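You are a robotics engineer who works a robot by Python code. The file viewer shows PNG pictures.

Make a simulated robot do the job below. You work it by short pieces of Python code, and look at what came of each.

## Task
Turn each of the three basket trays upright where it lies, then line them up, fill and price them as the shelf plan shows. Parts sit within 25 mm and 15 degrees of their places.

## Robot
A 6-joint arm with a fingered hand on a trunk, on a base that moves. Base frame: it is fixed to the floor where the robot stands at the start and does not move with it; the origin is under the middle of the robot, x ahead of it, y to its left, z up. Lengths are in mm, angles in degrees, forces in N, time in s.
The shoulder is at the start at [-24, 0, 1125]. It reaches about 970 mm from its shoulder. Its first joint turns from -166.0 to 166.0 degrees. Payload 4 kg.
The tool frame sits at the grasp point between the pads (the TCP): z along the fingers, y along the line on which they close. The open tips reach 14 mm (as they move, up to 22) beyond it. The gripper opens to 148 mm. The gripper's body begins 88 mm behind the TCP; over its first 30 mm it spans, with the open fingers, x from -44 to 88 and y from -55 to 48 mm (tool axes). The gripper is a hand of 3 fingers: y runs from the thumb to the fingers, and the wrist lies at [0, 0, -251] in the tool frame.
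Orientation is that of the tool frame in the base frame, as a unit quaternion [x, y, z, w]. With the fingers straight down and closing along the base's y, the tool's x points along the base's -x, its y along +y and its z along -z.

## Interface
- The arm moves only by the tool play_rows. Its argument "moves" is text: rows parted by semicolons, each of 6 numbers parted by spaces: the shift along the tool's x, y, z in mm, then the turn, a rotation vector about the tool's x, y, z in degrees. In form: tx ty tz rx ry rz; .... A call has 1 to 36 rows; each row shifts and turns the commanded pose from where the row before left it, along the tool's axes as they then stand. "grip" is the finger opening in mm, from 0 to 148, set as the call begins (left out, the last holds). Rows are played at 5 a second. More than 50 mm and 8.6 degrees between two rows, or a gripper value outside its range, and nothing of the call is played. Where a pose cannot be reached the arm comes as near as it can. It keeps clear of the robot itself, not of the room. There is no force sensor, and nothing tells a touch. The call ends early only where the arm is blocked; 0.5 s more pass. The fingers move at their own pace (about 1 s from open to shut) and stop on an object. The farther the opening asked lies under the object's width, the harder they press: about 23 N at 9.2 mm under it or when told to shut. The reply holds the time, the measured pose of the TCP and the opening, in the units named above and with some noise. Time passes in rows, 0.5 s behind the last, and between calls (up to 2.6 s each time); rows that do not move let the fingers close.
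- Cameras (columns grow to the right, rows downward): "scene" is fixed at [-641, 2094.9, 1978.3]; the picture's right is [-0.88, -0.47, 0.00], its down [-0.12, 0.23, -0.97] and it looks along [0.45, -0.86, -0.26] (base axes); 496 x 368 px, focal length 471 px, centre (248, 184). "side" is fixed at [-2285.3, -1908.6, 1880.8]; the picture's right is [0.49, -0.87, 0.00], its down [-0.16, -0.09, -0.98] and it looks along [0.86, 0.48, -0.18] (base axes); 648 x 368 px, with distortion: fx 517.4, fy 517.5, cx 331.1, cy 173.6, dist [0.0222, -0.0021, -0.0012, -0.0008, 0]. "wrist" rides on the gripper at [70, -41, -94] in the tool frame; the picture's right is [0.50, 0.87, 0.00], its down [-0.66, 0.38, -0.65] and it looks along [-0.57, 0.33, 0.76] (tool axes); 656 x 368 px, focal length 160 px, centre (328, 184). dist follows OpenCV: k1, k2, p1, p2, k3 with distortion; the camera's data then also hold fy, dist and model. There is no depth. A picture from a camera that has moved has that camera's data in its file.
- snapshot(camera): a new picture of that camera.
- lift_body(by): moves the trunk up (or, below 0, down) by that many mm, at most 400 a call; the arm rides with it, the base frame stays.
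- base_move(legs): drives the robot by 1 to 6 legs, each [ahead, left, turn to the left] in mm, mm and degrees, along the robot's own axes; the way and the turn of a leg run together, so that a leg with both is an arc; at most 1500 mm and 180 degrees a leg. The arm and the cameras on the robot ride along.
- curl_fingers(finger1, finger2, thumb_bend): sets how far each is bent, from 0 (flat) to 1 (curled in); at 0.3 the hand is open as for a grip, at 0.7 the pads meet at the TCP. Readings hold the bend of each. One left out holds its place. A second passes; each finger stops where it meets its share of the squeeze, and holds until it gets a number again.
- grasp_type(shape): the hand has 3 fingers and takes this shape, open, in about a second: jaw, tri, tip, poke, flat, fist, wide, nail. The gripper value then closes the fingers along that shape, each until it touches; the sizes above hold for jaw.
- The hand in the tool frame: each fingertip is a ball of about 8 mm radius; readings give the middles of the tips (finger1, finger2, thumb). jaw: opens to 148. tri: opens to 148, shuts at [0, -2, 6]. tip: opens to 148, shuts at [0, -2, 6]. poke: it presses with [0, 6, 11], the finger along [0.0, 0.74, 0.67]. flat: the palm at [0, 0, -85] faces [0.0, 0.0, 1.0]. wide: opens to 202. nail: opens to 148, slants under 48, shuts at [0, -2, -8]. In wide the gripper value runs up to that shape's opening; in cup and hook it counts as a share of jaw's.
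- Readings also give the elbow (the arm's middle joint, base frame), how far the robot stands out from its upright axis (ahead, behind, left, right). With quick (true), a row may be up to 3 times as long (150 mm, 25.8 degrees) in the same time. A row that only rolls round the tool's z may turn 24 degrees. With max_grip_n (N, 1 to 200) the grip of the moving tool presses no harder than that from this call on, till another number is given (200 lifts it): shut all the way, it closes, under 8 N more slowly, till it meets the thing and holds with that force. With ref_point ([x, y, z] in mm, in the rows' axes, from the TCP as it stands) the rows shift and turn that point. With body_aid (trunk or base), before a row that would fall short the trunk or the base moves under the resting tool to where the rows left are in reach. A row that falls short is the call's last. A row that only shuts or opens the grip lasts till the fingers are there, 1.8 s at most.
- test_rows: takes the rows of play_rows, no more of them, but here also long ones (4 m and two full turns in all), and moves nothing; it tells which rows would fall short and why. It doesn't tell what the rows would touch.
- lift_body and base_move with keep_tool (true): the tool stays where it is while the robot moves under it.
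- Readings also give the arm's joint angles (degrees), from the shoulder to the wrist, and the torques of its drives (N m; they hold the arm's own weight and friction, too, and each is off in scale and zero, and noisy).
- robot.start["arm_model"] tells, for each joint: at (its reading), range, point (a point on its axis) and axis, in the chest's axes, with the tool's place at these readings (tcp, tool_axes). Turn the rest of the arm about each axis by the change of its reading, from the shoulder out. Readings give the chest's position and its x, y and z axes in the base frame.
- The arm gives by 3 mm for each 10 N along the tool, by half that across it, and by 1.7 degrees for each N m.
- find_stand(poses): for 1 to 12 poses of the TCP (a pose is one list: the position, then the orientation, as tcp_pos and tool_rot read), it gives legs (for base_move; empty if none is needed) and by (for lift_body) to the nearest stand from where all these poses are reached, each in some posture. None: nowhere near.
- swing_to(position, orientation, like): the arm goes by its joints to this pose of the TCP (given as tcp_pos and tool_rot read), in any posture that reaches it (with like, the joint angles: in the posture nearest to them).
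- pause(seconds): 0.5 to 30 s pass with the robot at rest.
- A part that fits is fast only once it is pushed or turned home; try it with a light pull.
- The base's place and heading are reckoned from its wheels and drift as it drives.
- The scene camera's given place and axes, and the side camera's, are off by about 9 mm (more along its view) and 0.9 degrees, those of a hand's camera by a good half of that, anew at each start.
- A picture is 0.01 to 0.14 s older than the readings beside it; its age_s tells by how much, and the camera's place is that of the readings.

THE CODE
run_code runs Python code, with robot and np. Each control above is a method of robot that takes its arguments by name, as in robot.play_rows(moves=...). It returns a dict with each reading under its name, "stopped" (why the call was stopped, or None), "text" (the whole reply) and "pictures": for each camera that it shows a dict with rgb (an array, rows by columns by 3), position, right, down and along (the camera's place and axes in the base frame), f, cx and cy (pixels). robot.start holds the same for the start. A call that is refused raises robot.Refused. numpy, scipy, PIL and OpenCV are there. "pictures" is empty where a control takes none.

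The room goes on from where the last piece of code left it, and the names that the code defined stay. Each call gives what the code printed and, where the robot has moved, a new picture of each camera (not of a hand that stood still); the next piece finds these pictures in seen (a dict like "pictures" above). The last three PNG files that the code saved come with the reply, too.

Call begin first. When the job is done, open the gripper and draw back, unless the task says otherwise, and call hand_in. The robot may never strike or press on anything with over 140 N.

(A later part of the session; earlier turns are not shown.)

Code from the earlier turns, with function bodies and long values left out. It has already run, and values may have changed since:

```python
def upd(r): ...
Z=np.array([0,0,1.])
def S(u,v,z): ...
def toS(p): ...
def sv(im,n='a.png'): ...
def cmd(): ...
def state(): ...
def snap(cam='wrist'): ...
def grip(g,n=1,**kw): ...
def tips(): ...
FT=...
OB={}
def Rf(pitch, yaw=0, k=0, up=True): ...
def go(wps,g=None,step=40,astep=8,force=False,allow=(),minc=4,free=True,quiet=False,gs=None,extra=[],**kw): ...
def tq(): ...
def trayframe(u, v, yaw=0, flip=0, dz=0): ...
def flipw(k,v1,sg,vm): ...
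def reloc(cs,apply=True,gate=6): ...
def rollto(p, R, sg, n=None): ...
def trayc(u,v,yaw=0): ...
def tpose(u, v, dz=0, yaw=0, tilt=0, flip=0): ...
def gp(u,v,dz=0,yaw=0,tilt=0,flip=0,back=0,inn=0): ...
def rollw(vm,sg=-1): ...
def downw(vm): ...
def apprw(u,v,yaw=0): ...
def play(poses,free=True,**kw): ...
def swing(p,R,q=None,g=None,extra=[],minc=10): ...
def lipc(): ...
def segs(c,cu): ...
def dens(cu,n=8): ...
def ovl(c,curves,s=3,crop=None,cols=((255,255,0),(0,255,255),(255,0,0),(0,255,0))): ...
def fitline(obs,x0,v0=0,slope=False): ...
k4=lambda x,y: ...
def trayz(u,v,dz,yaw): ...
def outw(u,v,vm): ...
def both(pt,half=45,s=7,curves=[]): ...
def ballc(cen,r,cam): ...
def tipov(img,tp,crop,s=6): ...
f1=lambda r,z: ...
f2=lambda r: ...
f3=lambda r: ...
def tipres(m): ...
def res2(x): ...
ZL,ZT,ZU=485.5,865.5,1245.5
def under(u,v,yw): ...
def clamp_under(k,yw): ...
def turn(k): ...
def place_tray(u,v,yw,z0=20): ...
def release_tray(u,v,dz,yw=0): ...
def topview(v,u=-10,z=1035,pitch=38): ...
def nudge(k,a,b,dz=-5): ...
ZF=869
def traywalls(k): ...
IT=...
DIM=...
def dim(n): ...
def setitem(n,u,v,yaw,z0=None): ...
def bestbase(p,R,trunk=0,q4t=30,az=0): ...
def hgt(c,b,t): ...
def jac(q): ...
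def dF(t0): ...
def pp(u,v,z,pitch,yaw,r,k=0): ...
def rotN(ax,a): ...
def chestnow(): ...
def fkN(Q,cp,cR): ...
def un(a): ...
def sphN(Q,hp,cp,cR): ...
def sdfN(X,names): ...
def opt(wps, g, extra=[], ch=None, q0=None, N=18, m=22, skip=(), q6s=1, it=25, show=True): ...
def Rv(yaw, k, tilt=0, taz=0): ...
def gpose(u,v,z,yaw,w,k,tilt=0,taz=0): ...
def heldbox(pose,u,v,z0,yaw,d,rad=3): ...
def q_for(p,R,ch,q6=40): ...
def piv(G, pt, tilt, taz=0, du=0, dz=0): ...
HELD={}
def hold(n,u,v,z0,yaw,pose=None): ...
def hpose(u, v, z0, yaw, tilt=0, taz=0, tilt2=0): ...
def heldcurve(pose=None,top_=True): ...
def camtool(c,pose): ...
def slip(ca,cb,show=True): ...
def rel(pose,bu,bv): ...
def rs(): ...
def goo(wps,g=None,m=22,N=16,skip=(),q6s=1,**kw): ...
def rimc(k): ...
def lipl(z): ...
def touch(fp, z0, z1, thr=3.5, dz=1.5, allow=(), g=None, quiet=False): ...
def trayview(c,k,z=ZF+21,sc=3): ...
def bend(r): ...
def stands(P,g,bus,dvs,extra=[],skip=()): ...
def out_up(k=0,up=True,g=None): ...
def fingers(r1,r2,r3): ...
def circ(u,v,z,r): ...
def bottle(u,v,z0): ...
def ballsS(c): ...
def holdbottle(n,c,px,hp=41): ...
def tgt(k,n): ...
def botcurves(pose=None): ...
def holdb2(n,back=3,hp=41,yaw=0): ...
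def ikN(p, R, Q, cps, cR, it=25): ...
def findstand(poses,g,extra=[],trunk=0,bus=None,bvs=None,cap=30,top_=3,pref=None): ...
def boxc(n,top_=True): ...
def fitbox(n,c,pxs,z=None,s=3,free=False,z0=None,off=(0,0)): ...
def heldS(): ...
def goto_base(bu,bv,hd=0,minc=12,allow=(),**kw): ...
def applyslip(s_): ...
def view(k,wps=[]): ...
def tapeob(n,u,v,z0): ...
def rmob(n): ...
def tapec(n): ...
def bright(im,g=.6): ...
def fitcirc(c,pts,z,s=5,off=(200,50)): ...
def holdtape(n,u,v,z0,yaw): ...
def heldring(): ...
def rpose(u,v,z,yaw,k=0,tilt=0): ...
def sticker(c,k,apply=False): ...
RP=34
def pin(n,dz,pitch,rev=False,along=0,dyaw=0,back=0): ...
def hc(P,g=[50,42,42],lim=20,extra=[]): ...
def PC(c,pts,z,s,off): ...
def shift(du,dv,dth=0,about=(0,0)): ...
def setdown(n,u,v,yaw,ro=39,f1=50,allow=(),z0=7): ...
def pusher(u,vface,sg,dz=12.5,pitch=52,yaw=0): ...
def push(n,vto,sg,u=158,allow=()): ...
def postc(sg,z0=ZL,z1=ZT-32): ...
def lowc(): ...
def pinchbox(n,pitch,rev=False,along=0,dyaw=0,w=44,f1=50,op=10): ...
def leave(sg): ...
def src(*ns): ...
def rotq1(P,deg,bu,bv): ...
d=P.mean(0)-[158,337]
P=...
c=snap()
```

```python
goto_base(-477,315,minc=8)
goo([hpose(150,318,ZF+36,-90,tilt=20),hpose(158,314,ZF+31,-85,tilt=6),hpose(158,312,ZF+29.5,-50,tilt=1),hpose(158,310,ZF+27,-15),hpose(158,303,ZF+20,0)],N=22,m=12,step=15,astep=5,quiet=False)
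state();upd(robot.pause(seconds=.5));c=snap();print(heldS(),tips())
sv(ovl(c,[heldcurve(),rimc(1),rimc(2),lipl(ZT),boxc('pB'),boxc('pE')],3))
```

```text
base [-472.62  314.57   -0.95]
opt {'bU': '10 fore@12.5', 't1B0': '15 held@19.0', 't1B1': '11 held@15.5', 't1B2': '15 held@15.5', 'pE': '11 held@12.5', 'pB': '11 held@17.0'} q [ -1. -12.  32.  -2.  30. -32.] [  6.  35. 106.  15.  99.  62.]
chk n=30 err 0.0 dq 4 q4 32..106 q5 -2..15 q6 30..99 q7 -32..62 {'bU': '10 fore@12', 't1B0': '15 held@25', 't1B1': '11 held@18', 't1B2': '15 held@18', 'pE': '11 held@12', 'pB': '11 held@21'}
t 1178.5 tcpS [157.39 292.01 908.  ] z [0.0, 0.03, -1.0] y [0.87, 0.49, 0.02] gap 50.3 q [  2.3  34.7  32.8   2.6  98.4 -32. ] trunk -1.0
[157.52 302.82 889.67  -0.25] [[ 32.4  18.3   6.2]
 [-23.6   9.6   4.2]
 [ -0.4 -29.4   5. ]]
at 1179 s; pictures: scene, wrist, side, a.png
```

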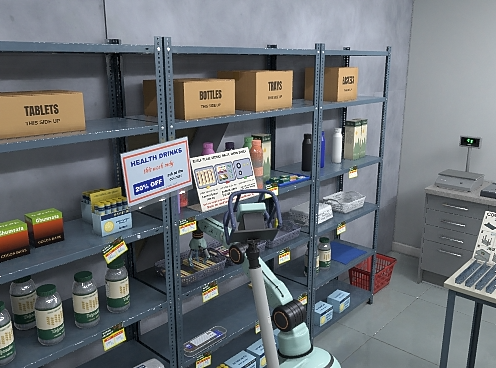

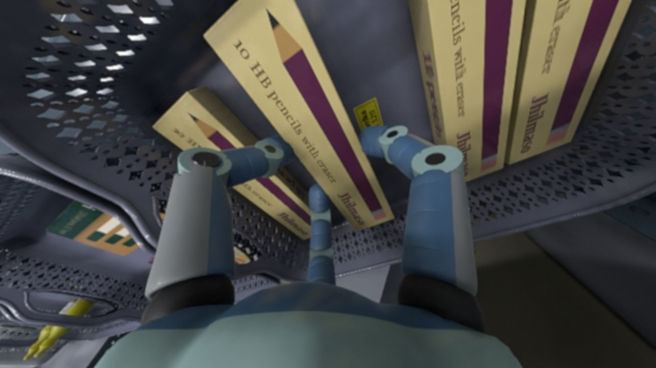

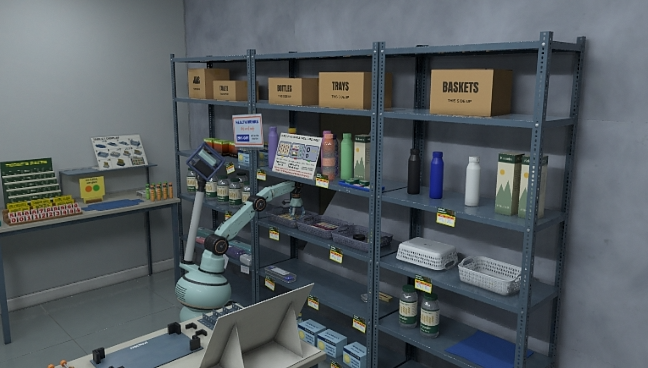

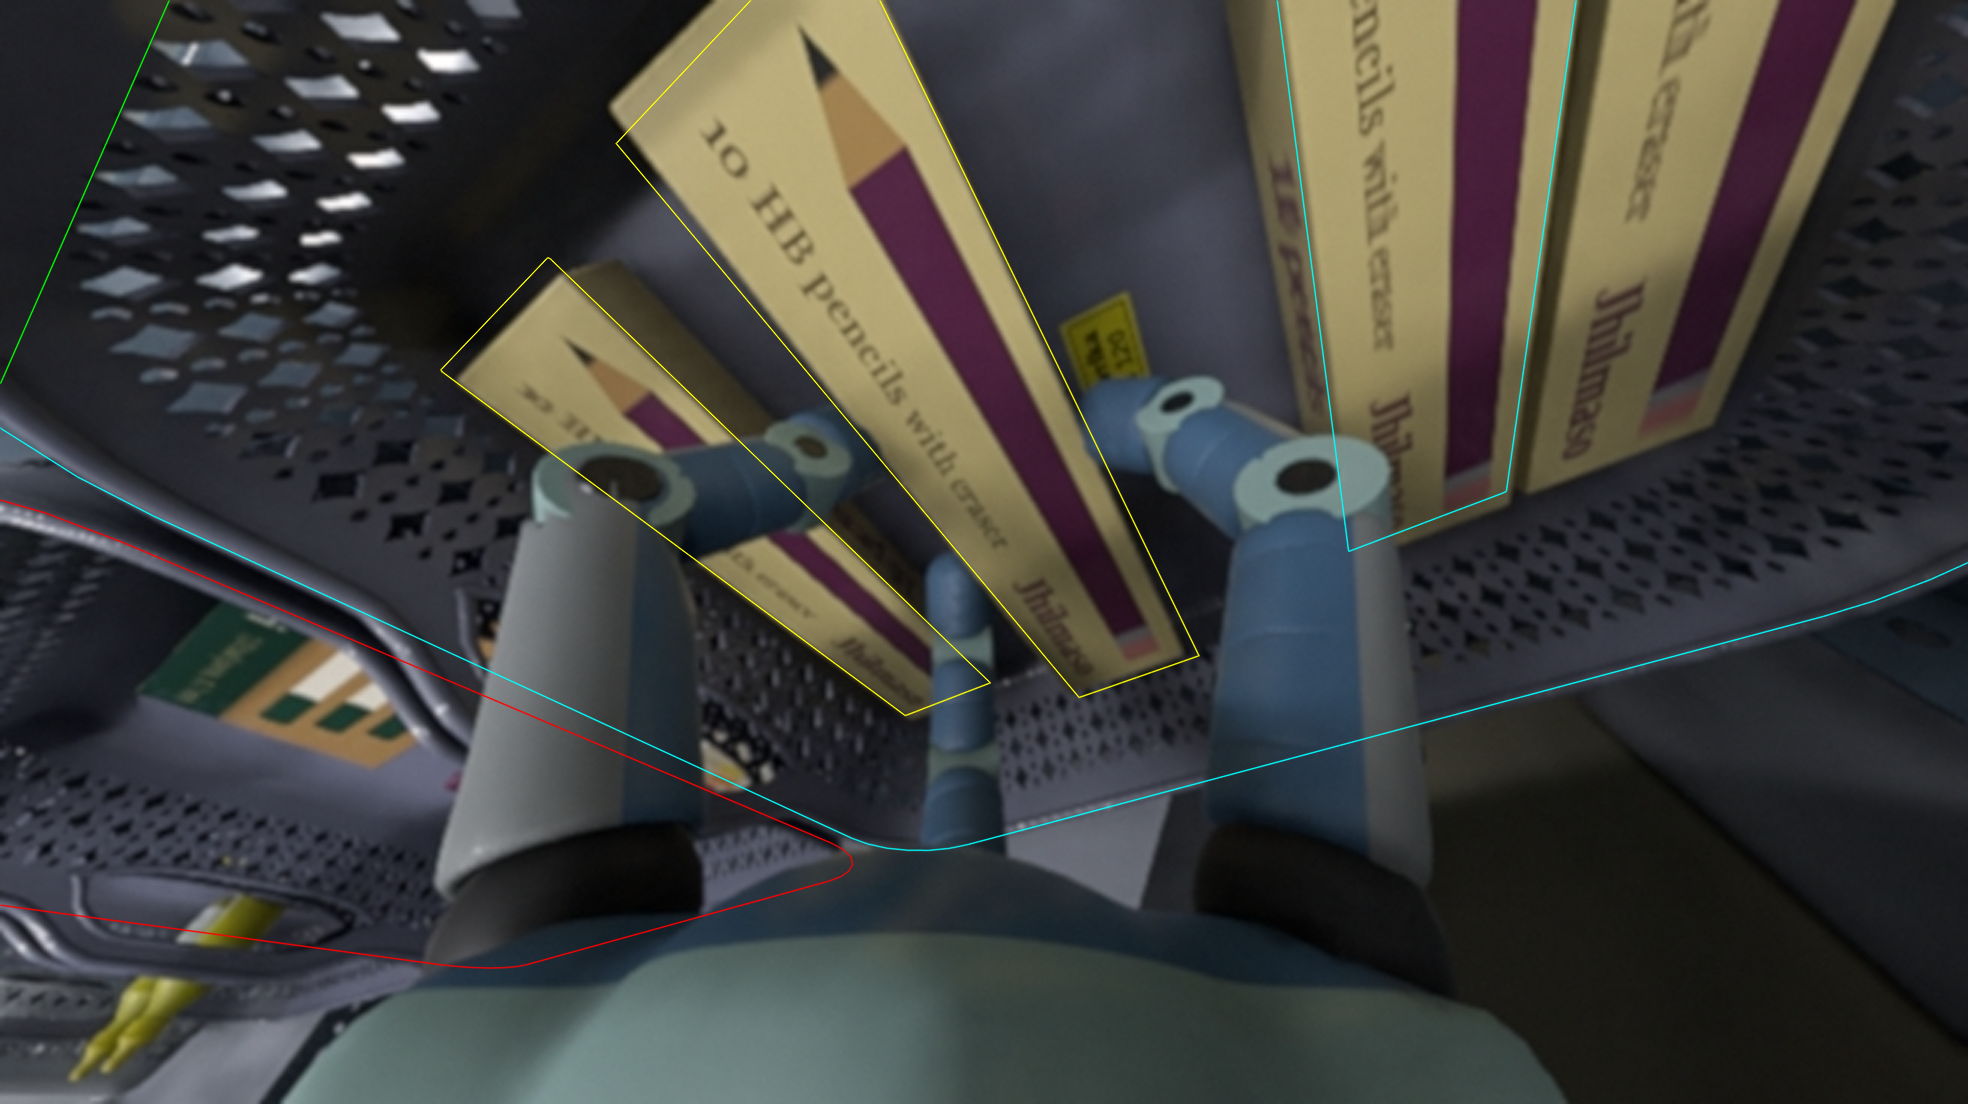

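```python
applyslip(np.array([-2,.8,0,0,0,0]))
DIM['p']=(178,43,20)
for n in ('pA','pE','pB'): setitem(n,*IT[n],ZF+1.5)
r0=np.array(rs());print(r0)
for v in (282,286,290,294):
    print(v,hc(hpose(158,v,ZF+1.5,0),list(r0),25),hc(hpose(158,v,ZF+1.5,0),[41,38,38],25))
setitem('pD',158,292,0,ZF+1.5)
for vf in (292+22+12,292+22,270+22): print(hc(pusher(158,vf,-1),[25,42,42],25))
setitem('pD',158,268,0,ZF+1.5)
for dz in (1.5,5,8):
  for v in (330,334,338):
    print(dz,v,hc(hpose(158,v,ZF+dz,0),list(r0),15),hc(hpose(158,v,ZF+dz,0),[40,34,34],15))
rmob('pD')
```

```text
[37.21 25.48 29.4 ]
282 {'bT': (9, 'tip3'), 'pB': (-4, 'f3.2')} {'bT': (9, 'tip3'), 'pB': (-6, 'f3.2')}
286 {'bT': (9, 'tip3'), 'pB': (0, 'f3.2')} {'bT': (9, 'tip3'), 'pB': (-4, 'f2.2')}
290 {'bT': (9, 'tip3'), 'pB': (4, 'f3.2')} {'bT': (9, 'tip3'), 'pB': (0, 'f2.2')}
294 {'bT': (9, 'tip3'), 'pB': (8, 'f3.2')} {'bT': (9, 'tip3'), 'pB': (3, 'f2.2')}
{'bT': (9, 'tip3'), 'pE': (16, 'f3.1'), 'pD': (11, 'tip2')}
{'bT': (9, 'tip3'), 'pE': (24, 'f3.1'), 'pD': (-1, 'tip2')}
{'bT': (9, 'tip3'), 'pB': (20, 'tip1'), 'pD': (-16, 'tip3')}
1.5 330 {'bT': (9, 'tip3'), 'pE': (5, 'f1.2'), 'pD': (-2, 'f3.2')} {'bT': (9, 'tip3'), 'pE': (3, 'f1.2'), 'pD': (-4, 'f2.2')}
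1.5 334 {'bT': (9, 'tip3'), 'pE': (2, 'f1.2'), 'pD': (2, 'f3.2')} {'bT': (9, 'tip3'), 'pE': (0, 'f1.2'), 'pD': (0, 'f2.2')}
1.5 338 {'bT': (9, 'tip3'), 'pE': (-1, 'f1.2'), 'pD': (6, 'f3.2')} {'bT': (9, 'tip3'), 'pE': (-2, 'f1.2'), 'pD': (4, 'f2.2')}
5 330 {'bT': (12, 'tip3'), 'pE': (7, 'f1.2'), 'pD': (0, 'f3.2')} {'bT': (12, 'tip3'), 'pE': (5, 'f1.2'), 'pD': (-1, 'f2.2')}
5 334 {'bT': (12, 'tip3'), 'pE': (4, 'f1.2'), 'pD': (3, 'f3.2')} {'bT': (12, 'tip3'), 'pE': (3, 'f1.2'), 'pD': (1, 'f2.2')}
5 338 {'bT': (12, 'tip3'), 'pE': (1, 'f1.2'), 'pD': (7, 'f3.2')} {'bT': (12, 'tip3'), 'pE': (1, 'f1.2'), 'pD': (5, 'f2.2')}
8 330 {'pE': (9, 'f1.2'), 'pD': (2, 'f3.2')} {'pE': (7, 'f1.2'), 'pD': (0, 'f2.2')}
8 334 {'pE': (6, 'f1.2'), 'pD': (5, 'f3.2')} {'pE': (5, 'f1.2'), 'pD': (3, 'f2.2')}
8 338 {'pE': (4, 'f1.2'), 'pD': (8, 'f3.2')} {'pE': (3, 'f1.2'), 'pD': (6, 'f2.2')}
at 1179 s; pictures: none, as the robot has not moved
```

```python
go([hpose(157,297,ZF+12,0)],extra=HELD['ex'],step=8,quiet=True)
z=touch(lambda z:hpose(157,297,z,0),ZF+7,ZF-5,thr=2.5)
E=hpose(157,297,z+1.5,0);go([E],quiet=True,free=False,allow=('bT',))
grip(64,3);print(tips());HELD.clear();setitem('pD',157,297,0,ZF+1.5)
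go([(E[0]+24*Z,E[1])],step=8,allow=('pD','bT','pB'))
upd(robot.pause(seconds=.5));c=snap()
sv(ovl(c,[boxc('pD'),rimc(1),boxc('pB'),boxc('pE')],3))
```

```text
touch [(874.5, 0.3), (873.0, 1.4), (871.5, 3.1)]
[[ 34.6  20.1   6.2]
 [-34.3  20.7   6.2]
 [  1.1 -39.9   6.1]]
chk n=3 err 0.0 dq 4 q4 27..38 q5 3..3 q6 94..102 q7 -33..-33 {'bT': '19 tip3@0', 'bU': '8 j6@2', 'pB': '11 f2.2@0', 'pD': '0 tip1@0'}
at 1186 s; pictures: scene, wrist, side, a.png
```

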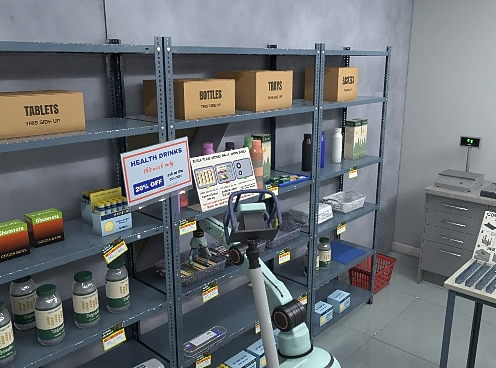

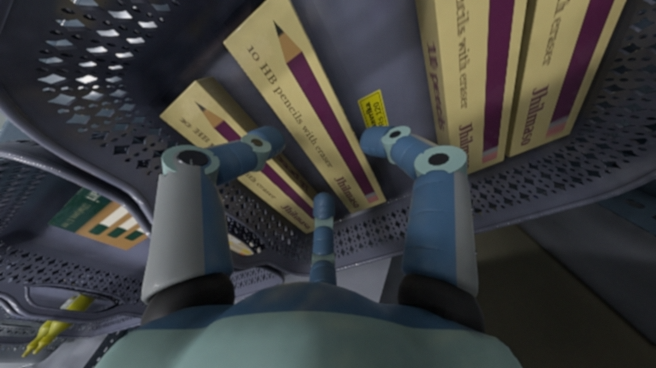

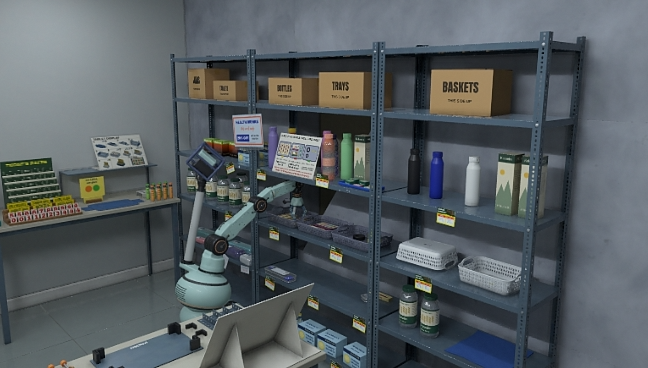

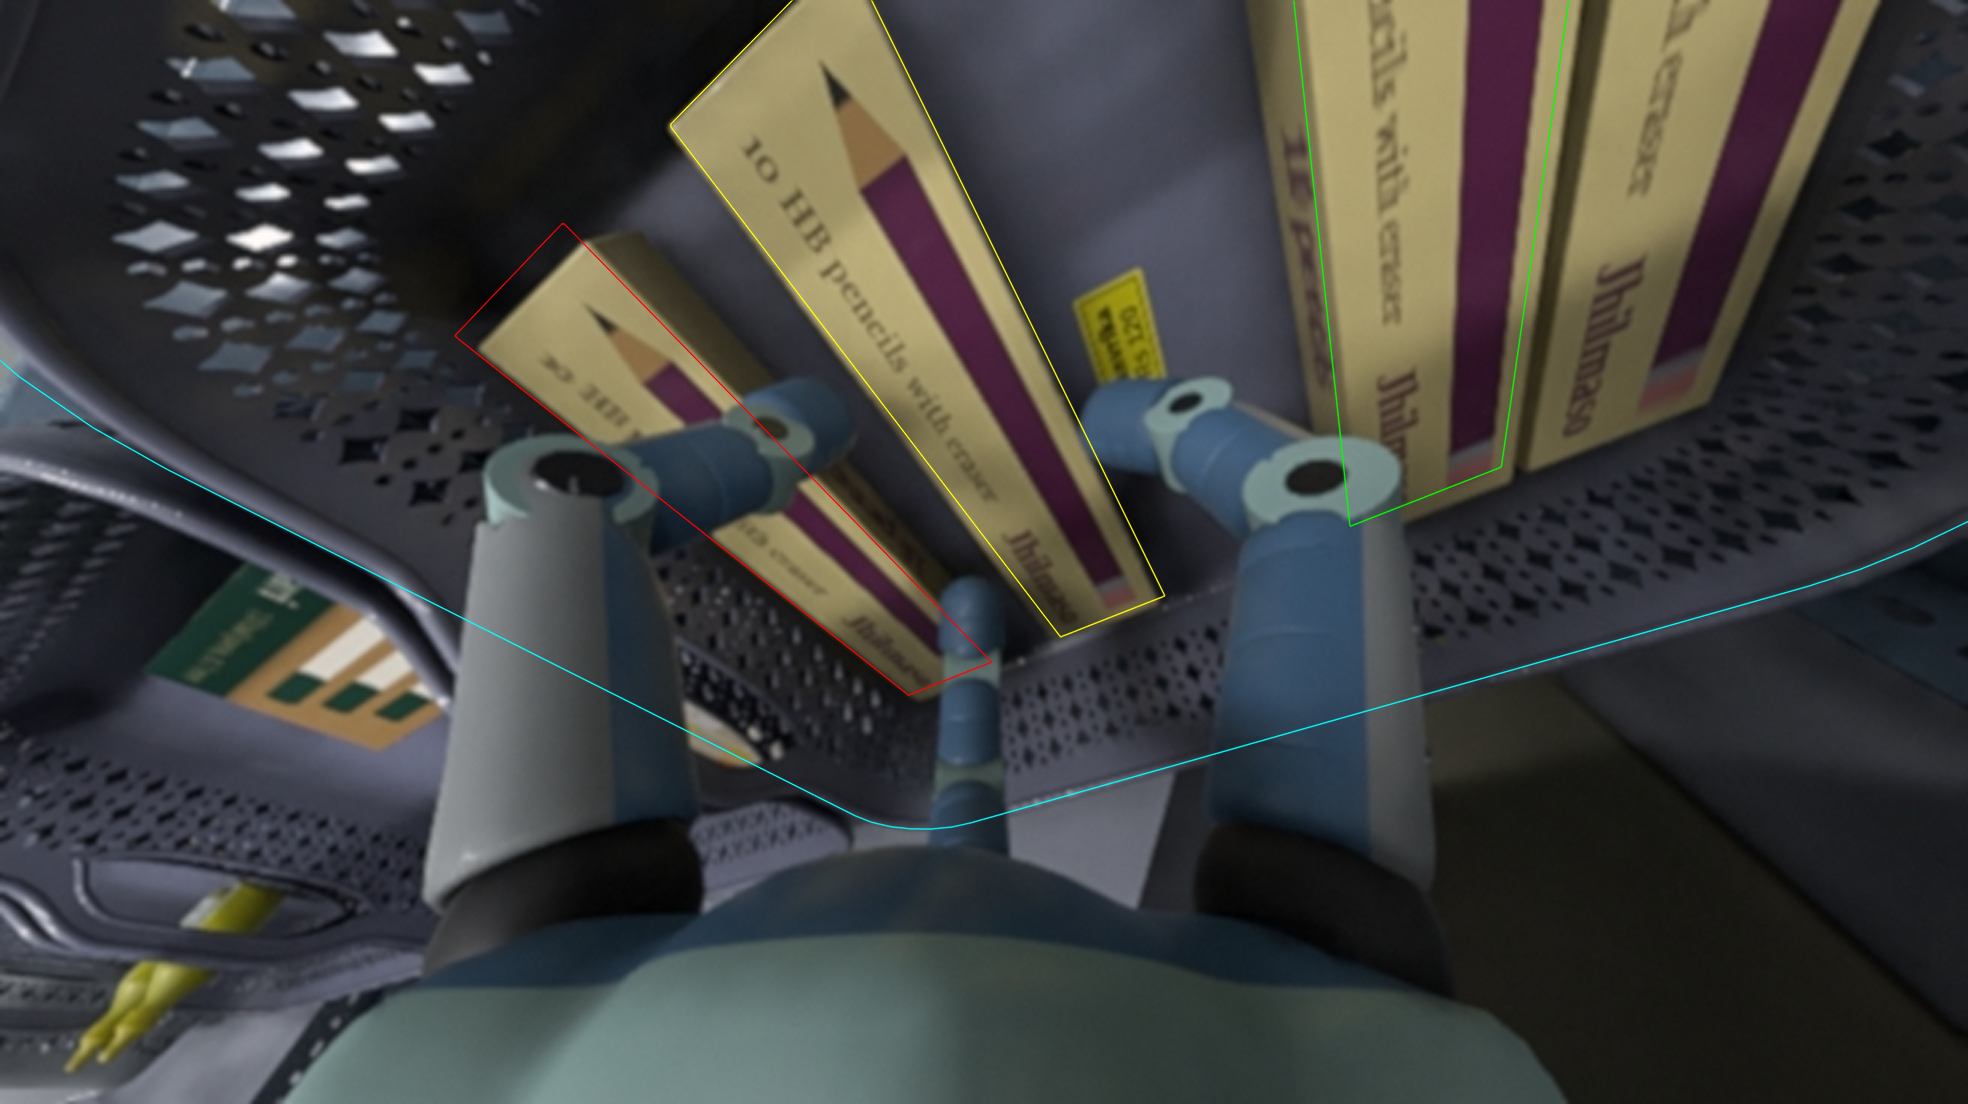

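```python
KP=0
def pusher(u,vface,sg,dz=12.5,pitch=52,yaw=0): return pp(u,vface-sg*6.5,ZF+1.5+dz,pitch,90*sg+yaw,42,KP)
KP=1
fingers(42,25,42)
goo([pusher(157,297+22+14,-1,38)],N=14,step=20,m=14,quiet=False)
state()
c=push('pD',268,-1,u=157)
sv(ovl(c,[boxc('pD'),rimc(1),boxc('pB'),boxc('pE')],3))
```

```text
opt {'bU': '8 j6@0.0', 'pD': '9 tip2@1.0'} q [-18.  37.  26. -42. 102. -33.] [  3.  42.  27.   3. 106.  37.]
chk n=13 err 0.0 dq 6 q4 26..29 q5 -42..3 q6 101..106 q7 -33..37 {'bU': '10 j6@1', 'pD': '9 tip2@0'}
t 1189.9 tcpS [156.28 325.5  926.2 ] z [0.0, -0.62, -0.79] y [0.87, -0.39, 0.31] gap 60.2 q [-17.5  40.4  28.5 -42.2 105.4  37.6] trunk -1.0
chk n=11 err 0.0 dq 1 q4 36..42 q5 -41..-41 q6 97..101 q7 40..42 {'bT': '9 tip3@10', 'pE': '15 f1.1@0', 'pB': '18 tip2@10', 'pD': '-16 tip3@10'}
force [-0.2   1.2   0.45]
at 1195 s; pictures: scene, wrist, side, a.png
```

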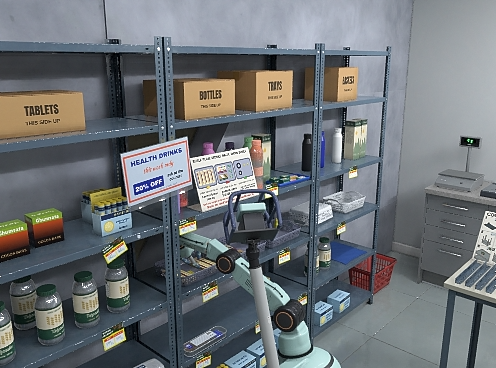

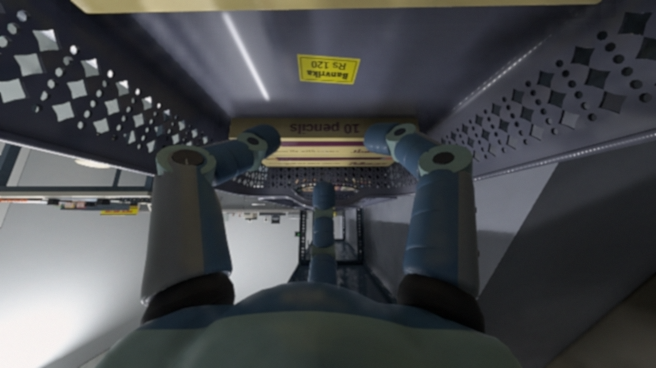

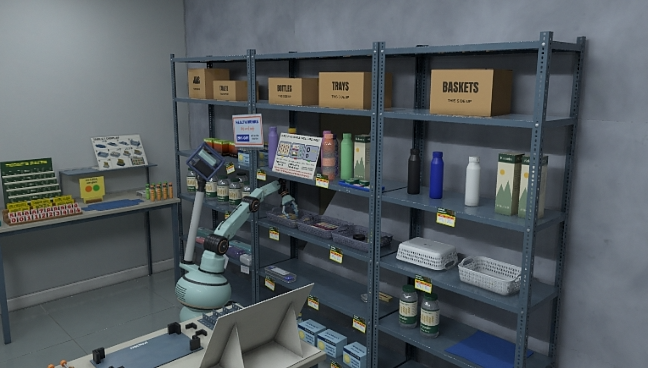

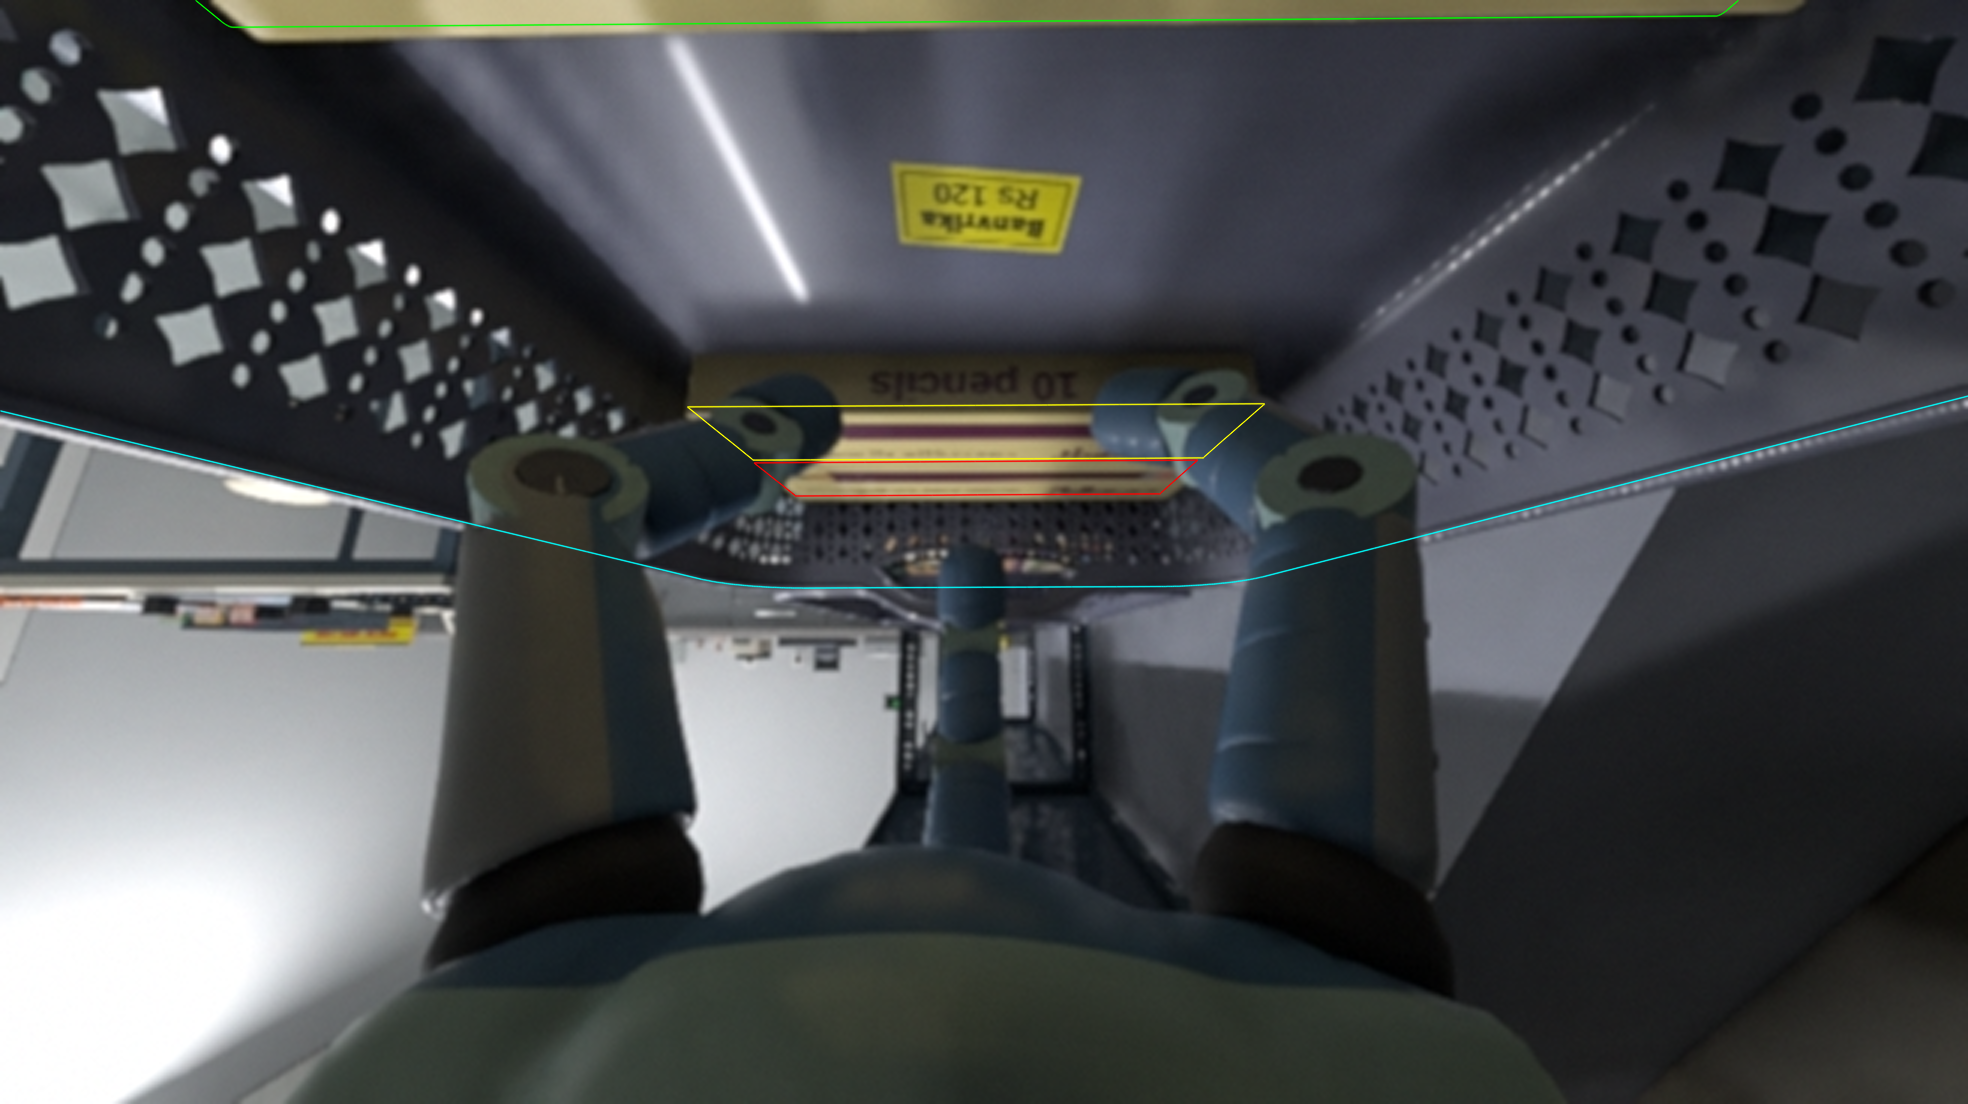

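```python
KP=0
c=view(1,[pp(150,335,ZF+65,52,-55,42,1),(S(100,335,1000),Rf(48,-15,0,True))])
state()
sv(trayview(c,1));sticker(c,1)
```

```text
opt {} q [-16. -21.  30. -48.  34.  36.] [ -6.  40. 108.  -9. 104. 130.]
t 1202.5 tcpS [  30.43  335.59 1019.4 ] z [0.71, 0.0, -0.71] y [-0.35, -0.87, -0.36] gap 146.5 q [ -5.7 -20.8 107.9  -7.2  34.4 128.3] trunk -1.0
sticker 1 [0.  1.9] [20.86 39.74]
at 1203 s; pictures: scene, wrist, side, a.png
```

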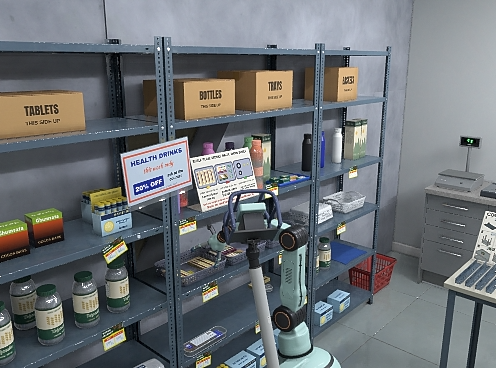

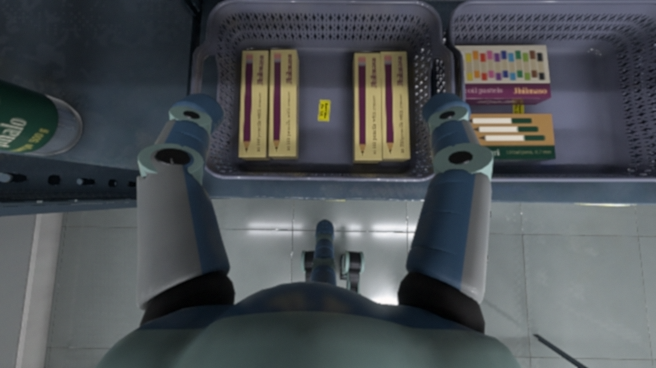

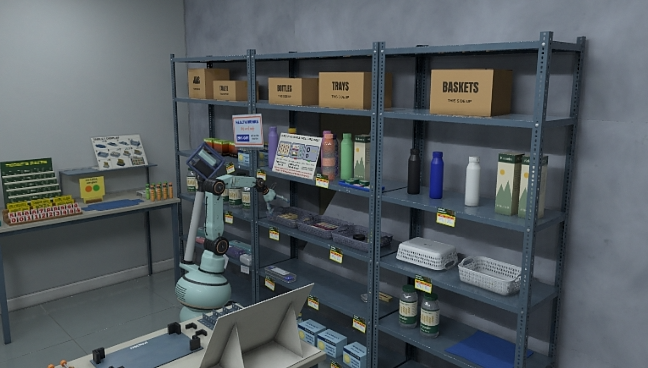

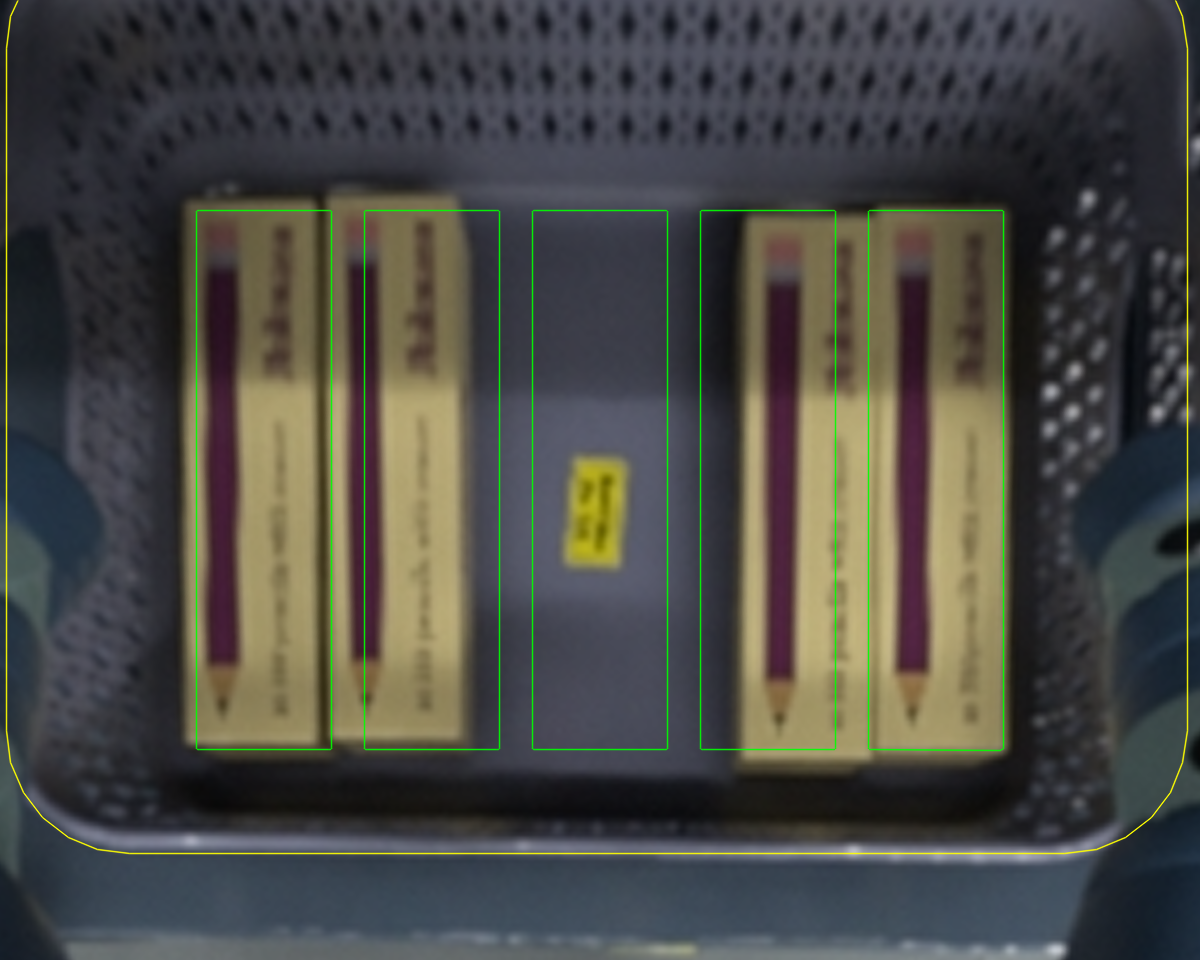

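```python
shift(0,1.5)
setitem('pD',155.5,266.5,-.3,ZF+1.5);setitem('pB',157.5,222.5,0,ZF+1.5);setitem('pE',162,404.5,0,ZF+1.5);setitem('pA',160,451.5,0,ZF+1.5)
print(FT);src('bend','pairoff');print(RP,OB['wall'],OB['postBR'],OB['tagTR'],OB['postR'],OB['jar'])
for pitch in (10,18,26):
    P=pp(301,-380.5,ZL+12,pitch,0,110)
    print(pitch,toS(P[0]).round())
    stands(P,[50,120,120],[-480,-540],[0,100,200],skip=())
```

```text
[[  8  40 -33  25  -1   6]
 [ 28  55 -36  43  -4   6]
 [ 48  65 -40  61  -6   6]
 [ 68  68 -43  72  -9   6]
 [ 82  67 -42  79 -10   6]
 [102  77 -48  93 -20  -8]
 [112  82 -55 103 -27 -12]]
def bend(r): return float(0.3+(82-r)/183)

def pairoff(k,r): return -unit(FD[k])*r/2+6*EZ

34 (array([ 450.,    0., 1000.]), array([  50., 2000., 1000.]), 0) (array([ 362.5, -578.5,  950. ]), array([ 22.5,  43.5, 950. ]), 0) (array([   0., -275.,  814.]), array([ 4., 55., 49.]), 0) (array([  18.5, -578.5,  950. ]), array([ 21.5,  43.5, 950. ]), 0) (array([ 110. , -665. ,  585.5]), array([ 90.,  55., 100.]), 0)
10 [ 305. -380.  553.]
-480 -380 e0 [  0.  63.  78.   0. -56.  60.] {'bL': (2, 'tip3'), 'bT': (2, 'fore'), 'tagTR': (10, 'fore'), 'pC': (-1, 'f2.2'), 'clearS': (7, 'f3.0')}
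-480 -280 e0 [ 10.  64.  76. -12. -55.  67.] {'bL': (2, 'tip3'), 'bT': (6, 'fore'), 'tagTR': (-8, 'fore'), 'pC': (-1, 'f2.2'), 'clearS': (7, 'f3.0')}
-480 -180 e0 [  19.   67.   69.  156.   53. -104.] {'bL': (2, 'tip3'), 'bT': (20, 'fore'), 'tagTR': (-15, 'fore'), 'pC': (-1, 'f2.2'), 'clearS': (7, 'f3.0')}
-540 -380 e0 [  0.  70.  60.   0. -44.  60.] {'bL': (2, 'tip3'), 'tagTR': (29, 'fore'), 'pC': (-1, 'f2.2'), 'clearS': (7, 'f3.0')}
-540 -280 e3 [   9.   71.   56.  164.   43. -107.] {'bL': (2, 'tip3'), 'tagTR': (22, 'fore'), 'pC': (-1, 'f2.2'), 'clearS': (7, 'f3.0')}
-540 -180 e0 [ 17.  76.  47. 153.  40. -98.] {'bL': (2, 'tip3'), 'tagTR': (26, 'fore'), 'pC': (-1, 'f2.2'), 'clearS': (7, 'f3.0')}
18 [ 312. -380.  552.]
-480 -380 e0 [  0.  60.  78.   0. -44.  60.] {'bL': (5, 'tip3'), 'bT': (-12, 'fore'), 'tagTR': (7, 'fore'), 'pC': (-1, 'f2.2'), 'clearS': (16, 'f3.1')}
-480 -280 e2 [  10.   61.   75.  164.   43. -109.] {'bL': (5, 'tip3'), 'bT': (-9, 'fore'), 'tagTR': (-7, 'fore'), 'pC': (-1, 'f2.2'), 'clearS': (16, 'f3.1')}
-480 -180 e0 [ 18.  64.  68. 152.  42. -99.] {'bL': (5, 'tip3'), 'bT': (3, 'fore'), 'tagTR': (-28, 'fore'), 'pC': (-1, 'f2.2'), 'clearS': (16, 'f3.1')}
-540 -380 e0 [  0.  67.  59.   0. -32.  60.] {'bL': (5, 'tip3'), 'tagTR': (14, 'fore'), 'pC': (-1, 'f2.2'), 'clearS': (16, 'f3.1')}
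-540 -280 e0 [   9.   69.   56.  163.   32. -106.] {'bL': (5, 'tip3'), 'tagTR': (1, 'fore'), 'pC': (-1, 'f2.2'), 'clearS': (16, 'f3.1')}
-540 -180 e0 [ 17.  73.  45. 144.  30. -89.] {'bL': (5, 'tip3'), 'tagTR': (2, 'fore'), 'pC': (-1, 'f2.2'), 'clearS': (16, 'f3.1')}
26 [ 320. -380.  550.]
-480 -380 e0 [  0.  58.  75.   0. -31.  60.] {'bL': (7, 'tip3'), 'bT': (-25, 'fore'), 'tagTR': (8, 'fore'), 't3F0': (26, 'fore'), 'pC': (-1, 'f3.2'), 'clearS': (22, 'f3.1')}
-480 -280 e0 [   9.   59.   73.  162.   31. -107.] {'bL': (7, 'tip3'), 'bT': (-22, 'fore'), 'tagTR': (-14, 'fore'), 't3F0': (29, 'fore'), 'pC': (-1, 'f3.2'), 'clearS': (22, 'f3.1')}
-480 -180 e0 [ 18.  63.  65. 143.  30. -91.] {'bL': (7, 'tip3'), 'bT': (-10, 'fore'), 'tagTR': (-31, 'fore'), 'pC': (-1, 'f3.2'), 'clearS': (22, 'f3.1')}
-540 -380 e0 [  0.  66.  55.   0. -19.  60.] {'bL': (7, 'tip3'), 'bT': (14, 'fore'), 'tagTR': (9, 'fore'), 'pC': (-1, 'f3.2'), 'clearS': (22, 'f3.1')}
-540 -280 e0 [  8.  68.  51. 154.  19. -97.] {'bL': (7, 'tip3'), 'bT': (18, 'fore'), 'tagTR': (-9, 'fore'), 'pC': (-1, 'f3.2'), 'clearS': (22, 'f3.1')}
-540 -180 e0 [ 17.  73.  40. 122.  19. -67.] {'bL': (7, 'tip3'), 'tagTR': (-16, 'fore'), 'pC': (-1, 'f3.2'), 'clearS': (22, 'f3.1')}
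at 1203 s; pictures: none, as the robot has not moved
```

```python
goto_base(-660,200)
for b_ in (0.2,0.14,0.08,0.0):
    upd(robot.curl_fingers(finger1=bend(50),finger2=b_,thumb_bend=b_));t=tips();print(b_,t[1],t[2],'dist %.1f'%np.linalg.norm(t[1]-t[2]),'r',np.hypot(*t[2][:2]).round(1))
c=snap();sv(ovl(c,[],2))
```

```text
base [-655.37  203.22   -0.45]
0.2 [-80.9  46.6  -0.7] [ -0.5 -92.6  -0.1] dist 160.8 r 92.6
0.14 [-86.   49.7  -4.8] [  -0.6 -100.2   -3.8] dist 172.5 r 100.2
0.08 [-92.7  54.2  -9.4] [  -0.6 -105.8   -9.2] dist 184.6 r 105.8
0.0 [-96.9  56.6 -13.3] [  -0.4 -112.5  -13.7] dist 194.7 r 112.5
at 1210 s; pictures: scene, wrist, side, a.png
```

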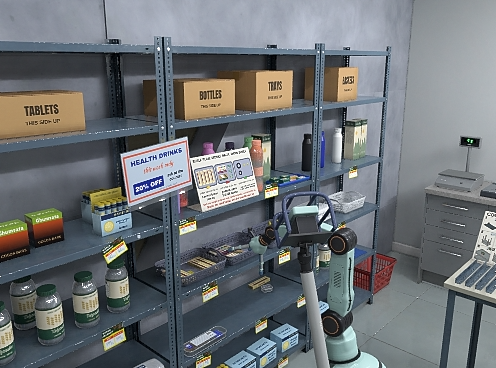

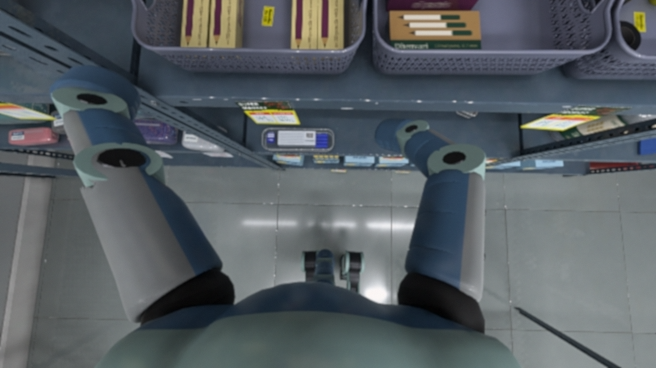

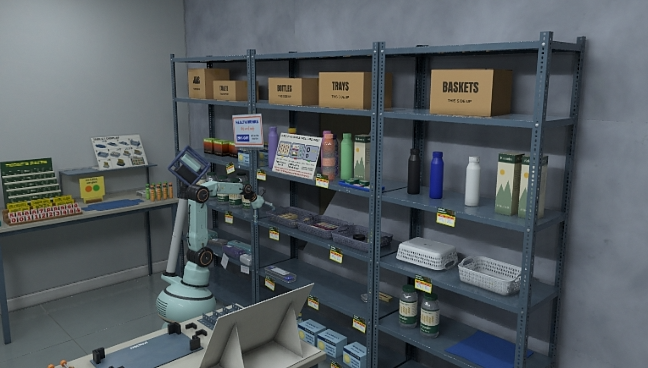

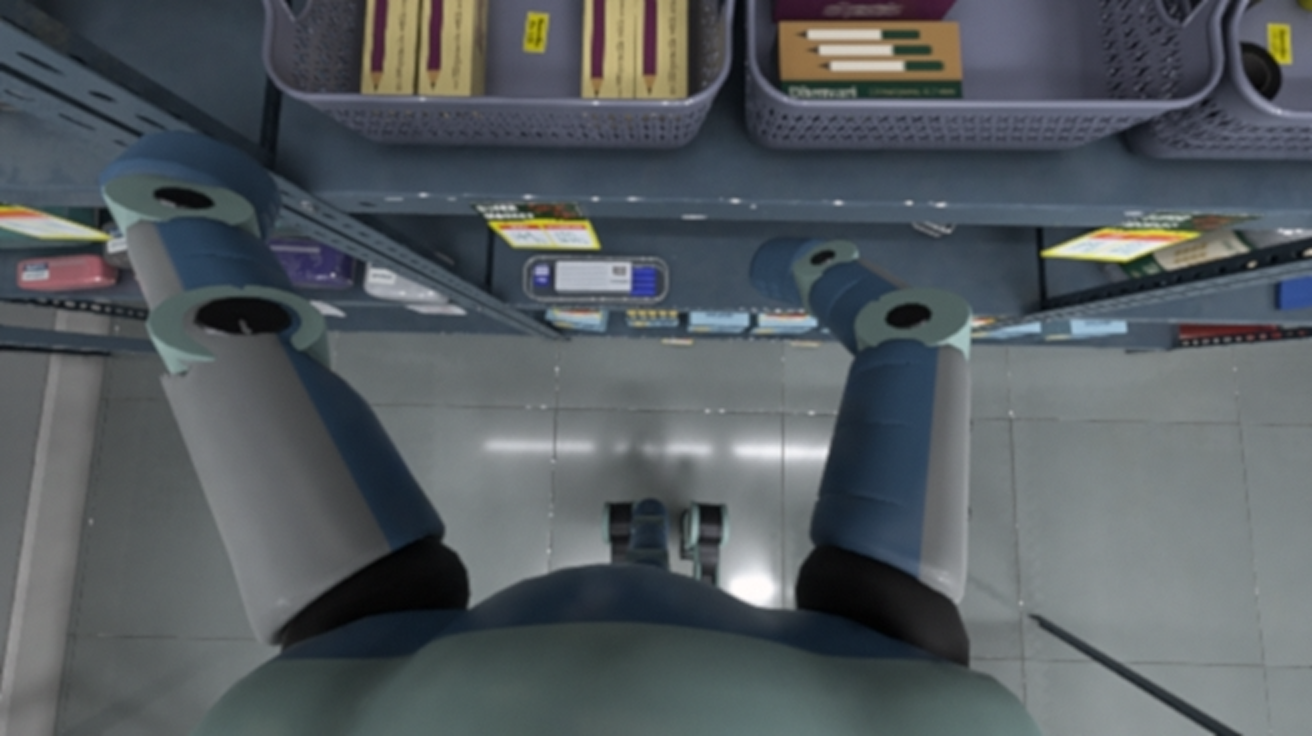

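```python
fingers(50,44,44)
for psi in (-45,-55,-65):
    sk=90+psi;w=43/np.cos(np.radians(sk))+13;r=w/1.732
    off=w/2*np.sin(np.radians(sk));vc=-291-14-off
    for pitch in (26,31):
        P=pp(301,vc,ZL+13.5,pitch,psi,r)
        print('psi',psi,'pitch',pitch,'r %.0f vc %.0f'%(r,vc))
        stands(P,[50,r+8,r+8],[-500,-520],[130,230],skip=('pC',))
```

```text
psi -45 pitch 26 r 43 vc -331
-500 -204 e3 [  -2.   72.   48. -100.   42. -172.] {'bL': (2, 'f3.2'), 'bT': (8, 'fore'), 'tagTR': (-5, 'fore'), 'clearS': (-14, 'f2.1')}
-500 -104 e2 [   6.   73.   45. -104.   35. -172.] {'bL': (2, 'f3.2'), 'bT': (12, 'fore'), 'tagTR': (20, 'fore'), 'clearS': (-14, 'f2.1')}
-520 -204 e2 [ -2.  79.  30. -88.  42. 172.] {'bL': (2, 'f3.2'), 'tagTR': (6, 'fore'), 'clearS': (-14, 'f2.1')}
-520 -104 e0 [  6.  80.  30. -91.  34. 172.] {'bL': (2, 'f3.2'), 'tagTR': (27, 'fore'), 'clearS': (-14, 'f2.1')}
psi -45 pitch 31 r 43 vc -331
-500 -205 e4 [ -2.  73.  41. -85.  39. 172.] {'bL': (2, 'tip3'), 'bT': (4, 'fore'), 'tagTR': (-11, 'fore'), 'clearS': (-13, 'f2.1')}
-500 -105 e2 [  6.  73.  41. -88.  32. 172.] {'bL': (2, 'tip3'), 'bT': (7, 'fore'), 'tagTR': (13, 'fore'), 'clearS': (-13, 'f2.1')}
-520 -205 e0 [ -2.  78.  31. -79.  40. 164.] {'bL': (2, 'tip3'), 'tagTR': (-8, 'fore'), 'clearS': (-13, 'f2.1')}
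-520 -105 e0 [  6.  80.  26. -76.  33. 158.] {'bL': (2, 'tip3'), 'tagTR': (18, 'fore'), 'clearS': (-13, 'f2.1')}
psi -55 pitch 26 r 38 vc -324
-500 -196 e0 [ -4.  85.  19. -78.  53. 166.] {'bL': (1, 'f3.2'), 'clearS': (-11, 'f2.1')}
-500 -96 e0 [  4.  84.  20. -80.  45. 165.] {'bL': (1, 'f3.2'), 'clearS': (-11, 'f2.1')}
-520 -196 e12 [ -4.  88.  12. -76.  52. 161.] {'bL': (1, 'f3.2'), 'clearS': (-11, 'f2.1')}
-520 -96 e13 [  4.  88.  12. -75.  44. 159.] {'bL': (1, 'f3.2'), 'clearS': (-11, 'f2.1')}
psi -55 pitch 31 r 38 vc -324
-500 -198 e0 [ -4.  84.  17. -70.  52. 159.] {'bL': (2, 'f3.2'), 'tagTR': (18, 'fore'), 'clearS': (-11, 'f2.1')}
-500 -98 e0 [  4.  85.  15. -68.  45. 154.] {'bL': (2, 'f3.2'), 'clearS': (-11, 'f2.1')}
-520 -198 e13 [ -3.  86.  12. -68.  51. 156.] {'bL': (2, 'f3.2'), 'tagTR': (26, 'fore'), 'clearS': (-11, 'f2.1')}
-520 -98 e14 [  4.  86.  12. -67.  44. 152.] {'bL': (2, 'f3.2'), 'clearS': (-11, 'f2.1')}
psi -65 pitch 26 r 35 vc -318
-500 -190 e21 [ -5.  88.  12. -73.  60. 165.] {'bL': (0, 'f3.2'), 'clearS': (-3, 'f2.2')}
-500 -90 e20 [  2.  88.  12. -73.  54. 162.] {'bL': (0, 'f3.2'), 'clearS': (-3, 'f2.2')}
-520 -190 e33 [ -5.  87.  12. -73.  58. 164.] {'bL': (0, 'f3.2'), 'clearS': (-3, 'f2.2')}
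-520 -90 e33 [  3.  87.  12. -73.  52. 162.] {'bL': (0, 'f3.2'), 'clearS': (-3, 'f2.2')}
psi -65 pitch 31 r 35 vc -318
-500 -191 e20 [ -5.  86.  12. -67.  59. 161.] {'bL': (2, 'f3.2'), 'clearS': (-3, 'f2.2')}
-500 -91 e20 [  3.  86.  12. -66.  53. 157.] {'bL': (2, 'f3.2'), 'clearS': (-3, 'f2.2')}
-520 -191 e33 [ -4.  86.  12. -67.  57. 160.] {'bL': (2, 'f3.2'), 'clearS': (-3, 'f2.2')}
-520 -91 e33 [  3.  86.  12. -66.  51. 157.] {'bL': (2, 'f3.2'), 'clearS': (-3, 'f2.2')}
at 1211 s; pictures: scene, wrist, side
```

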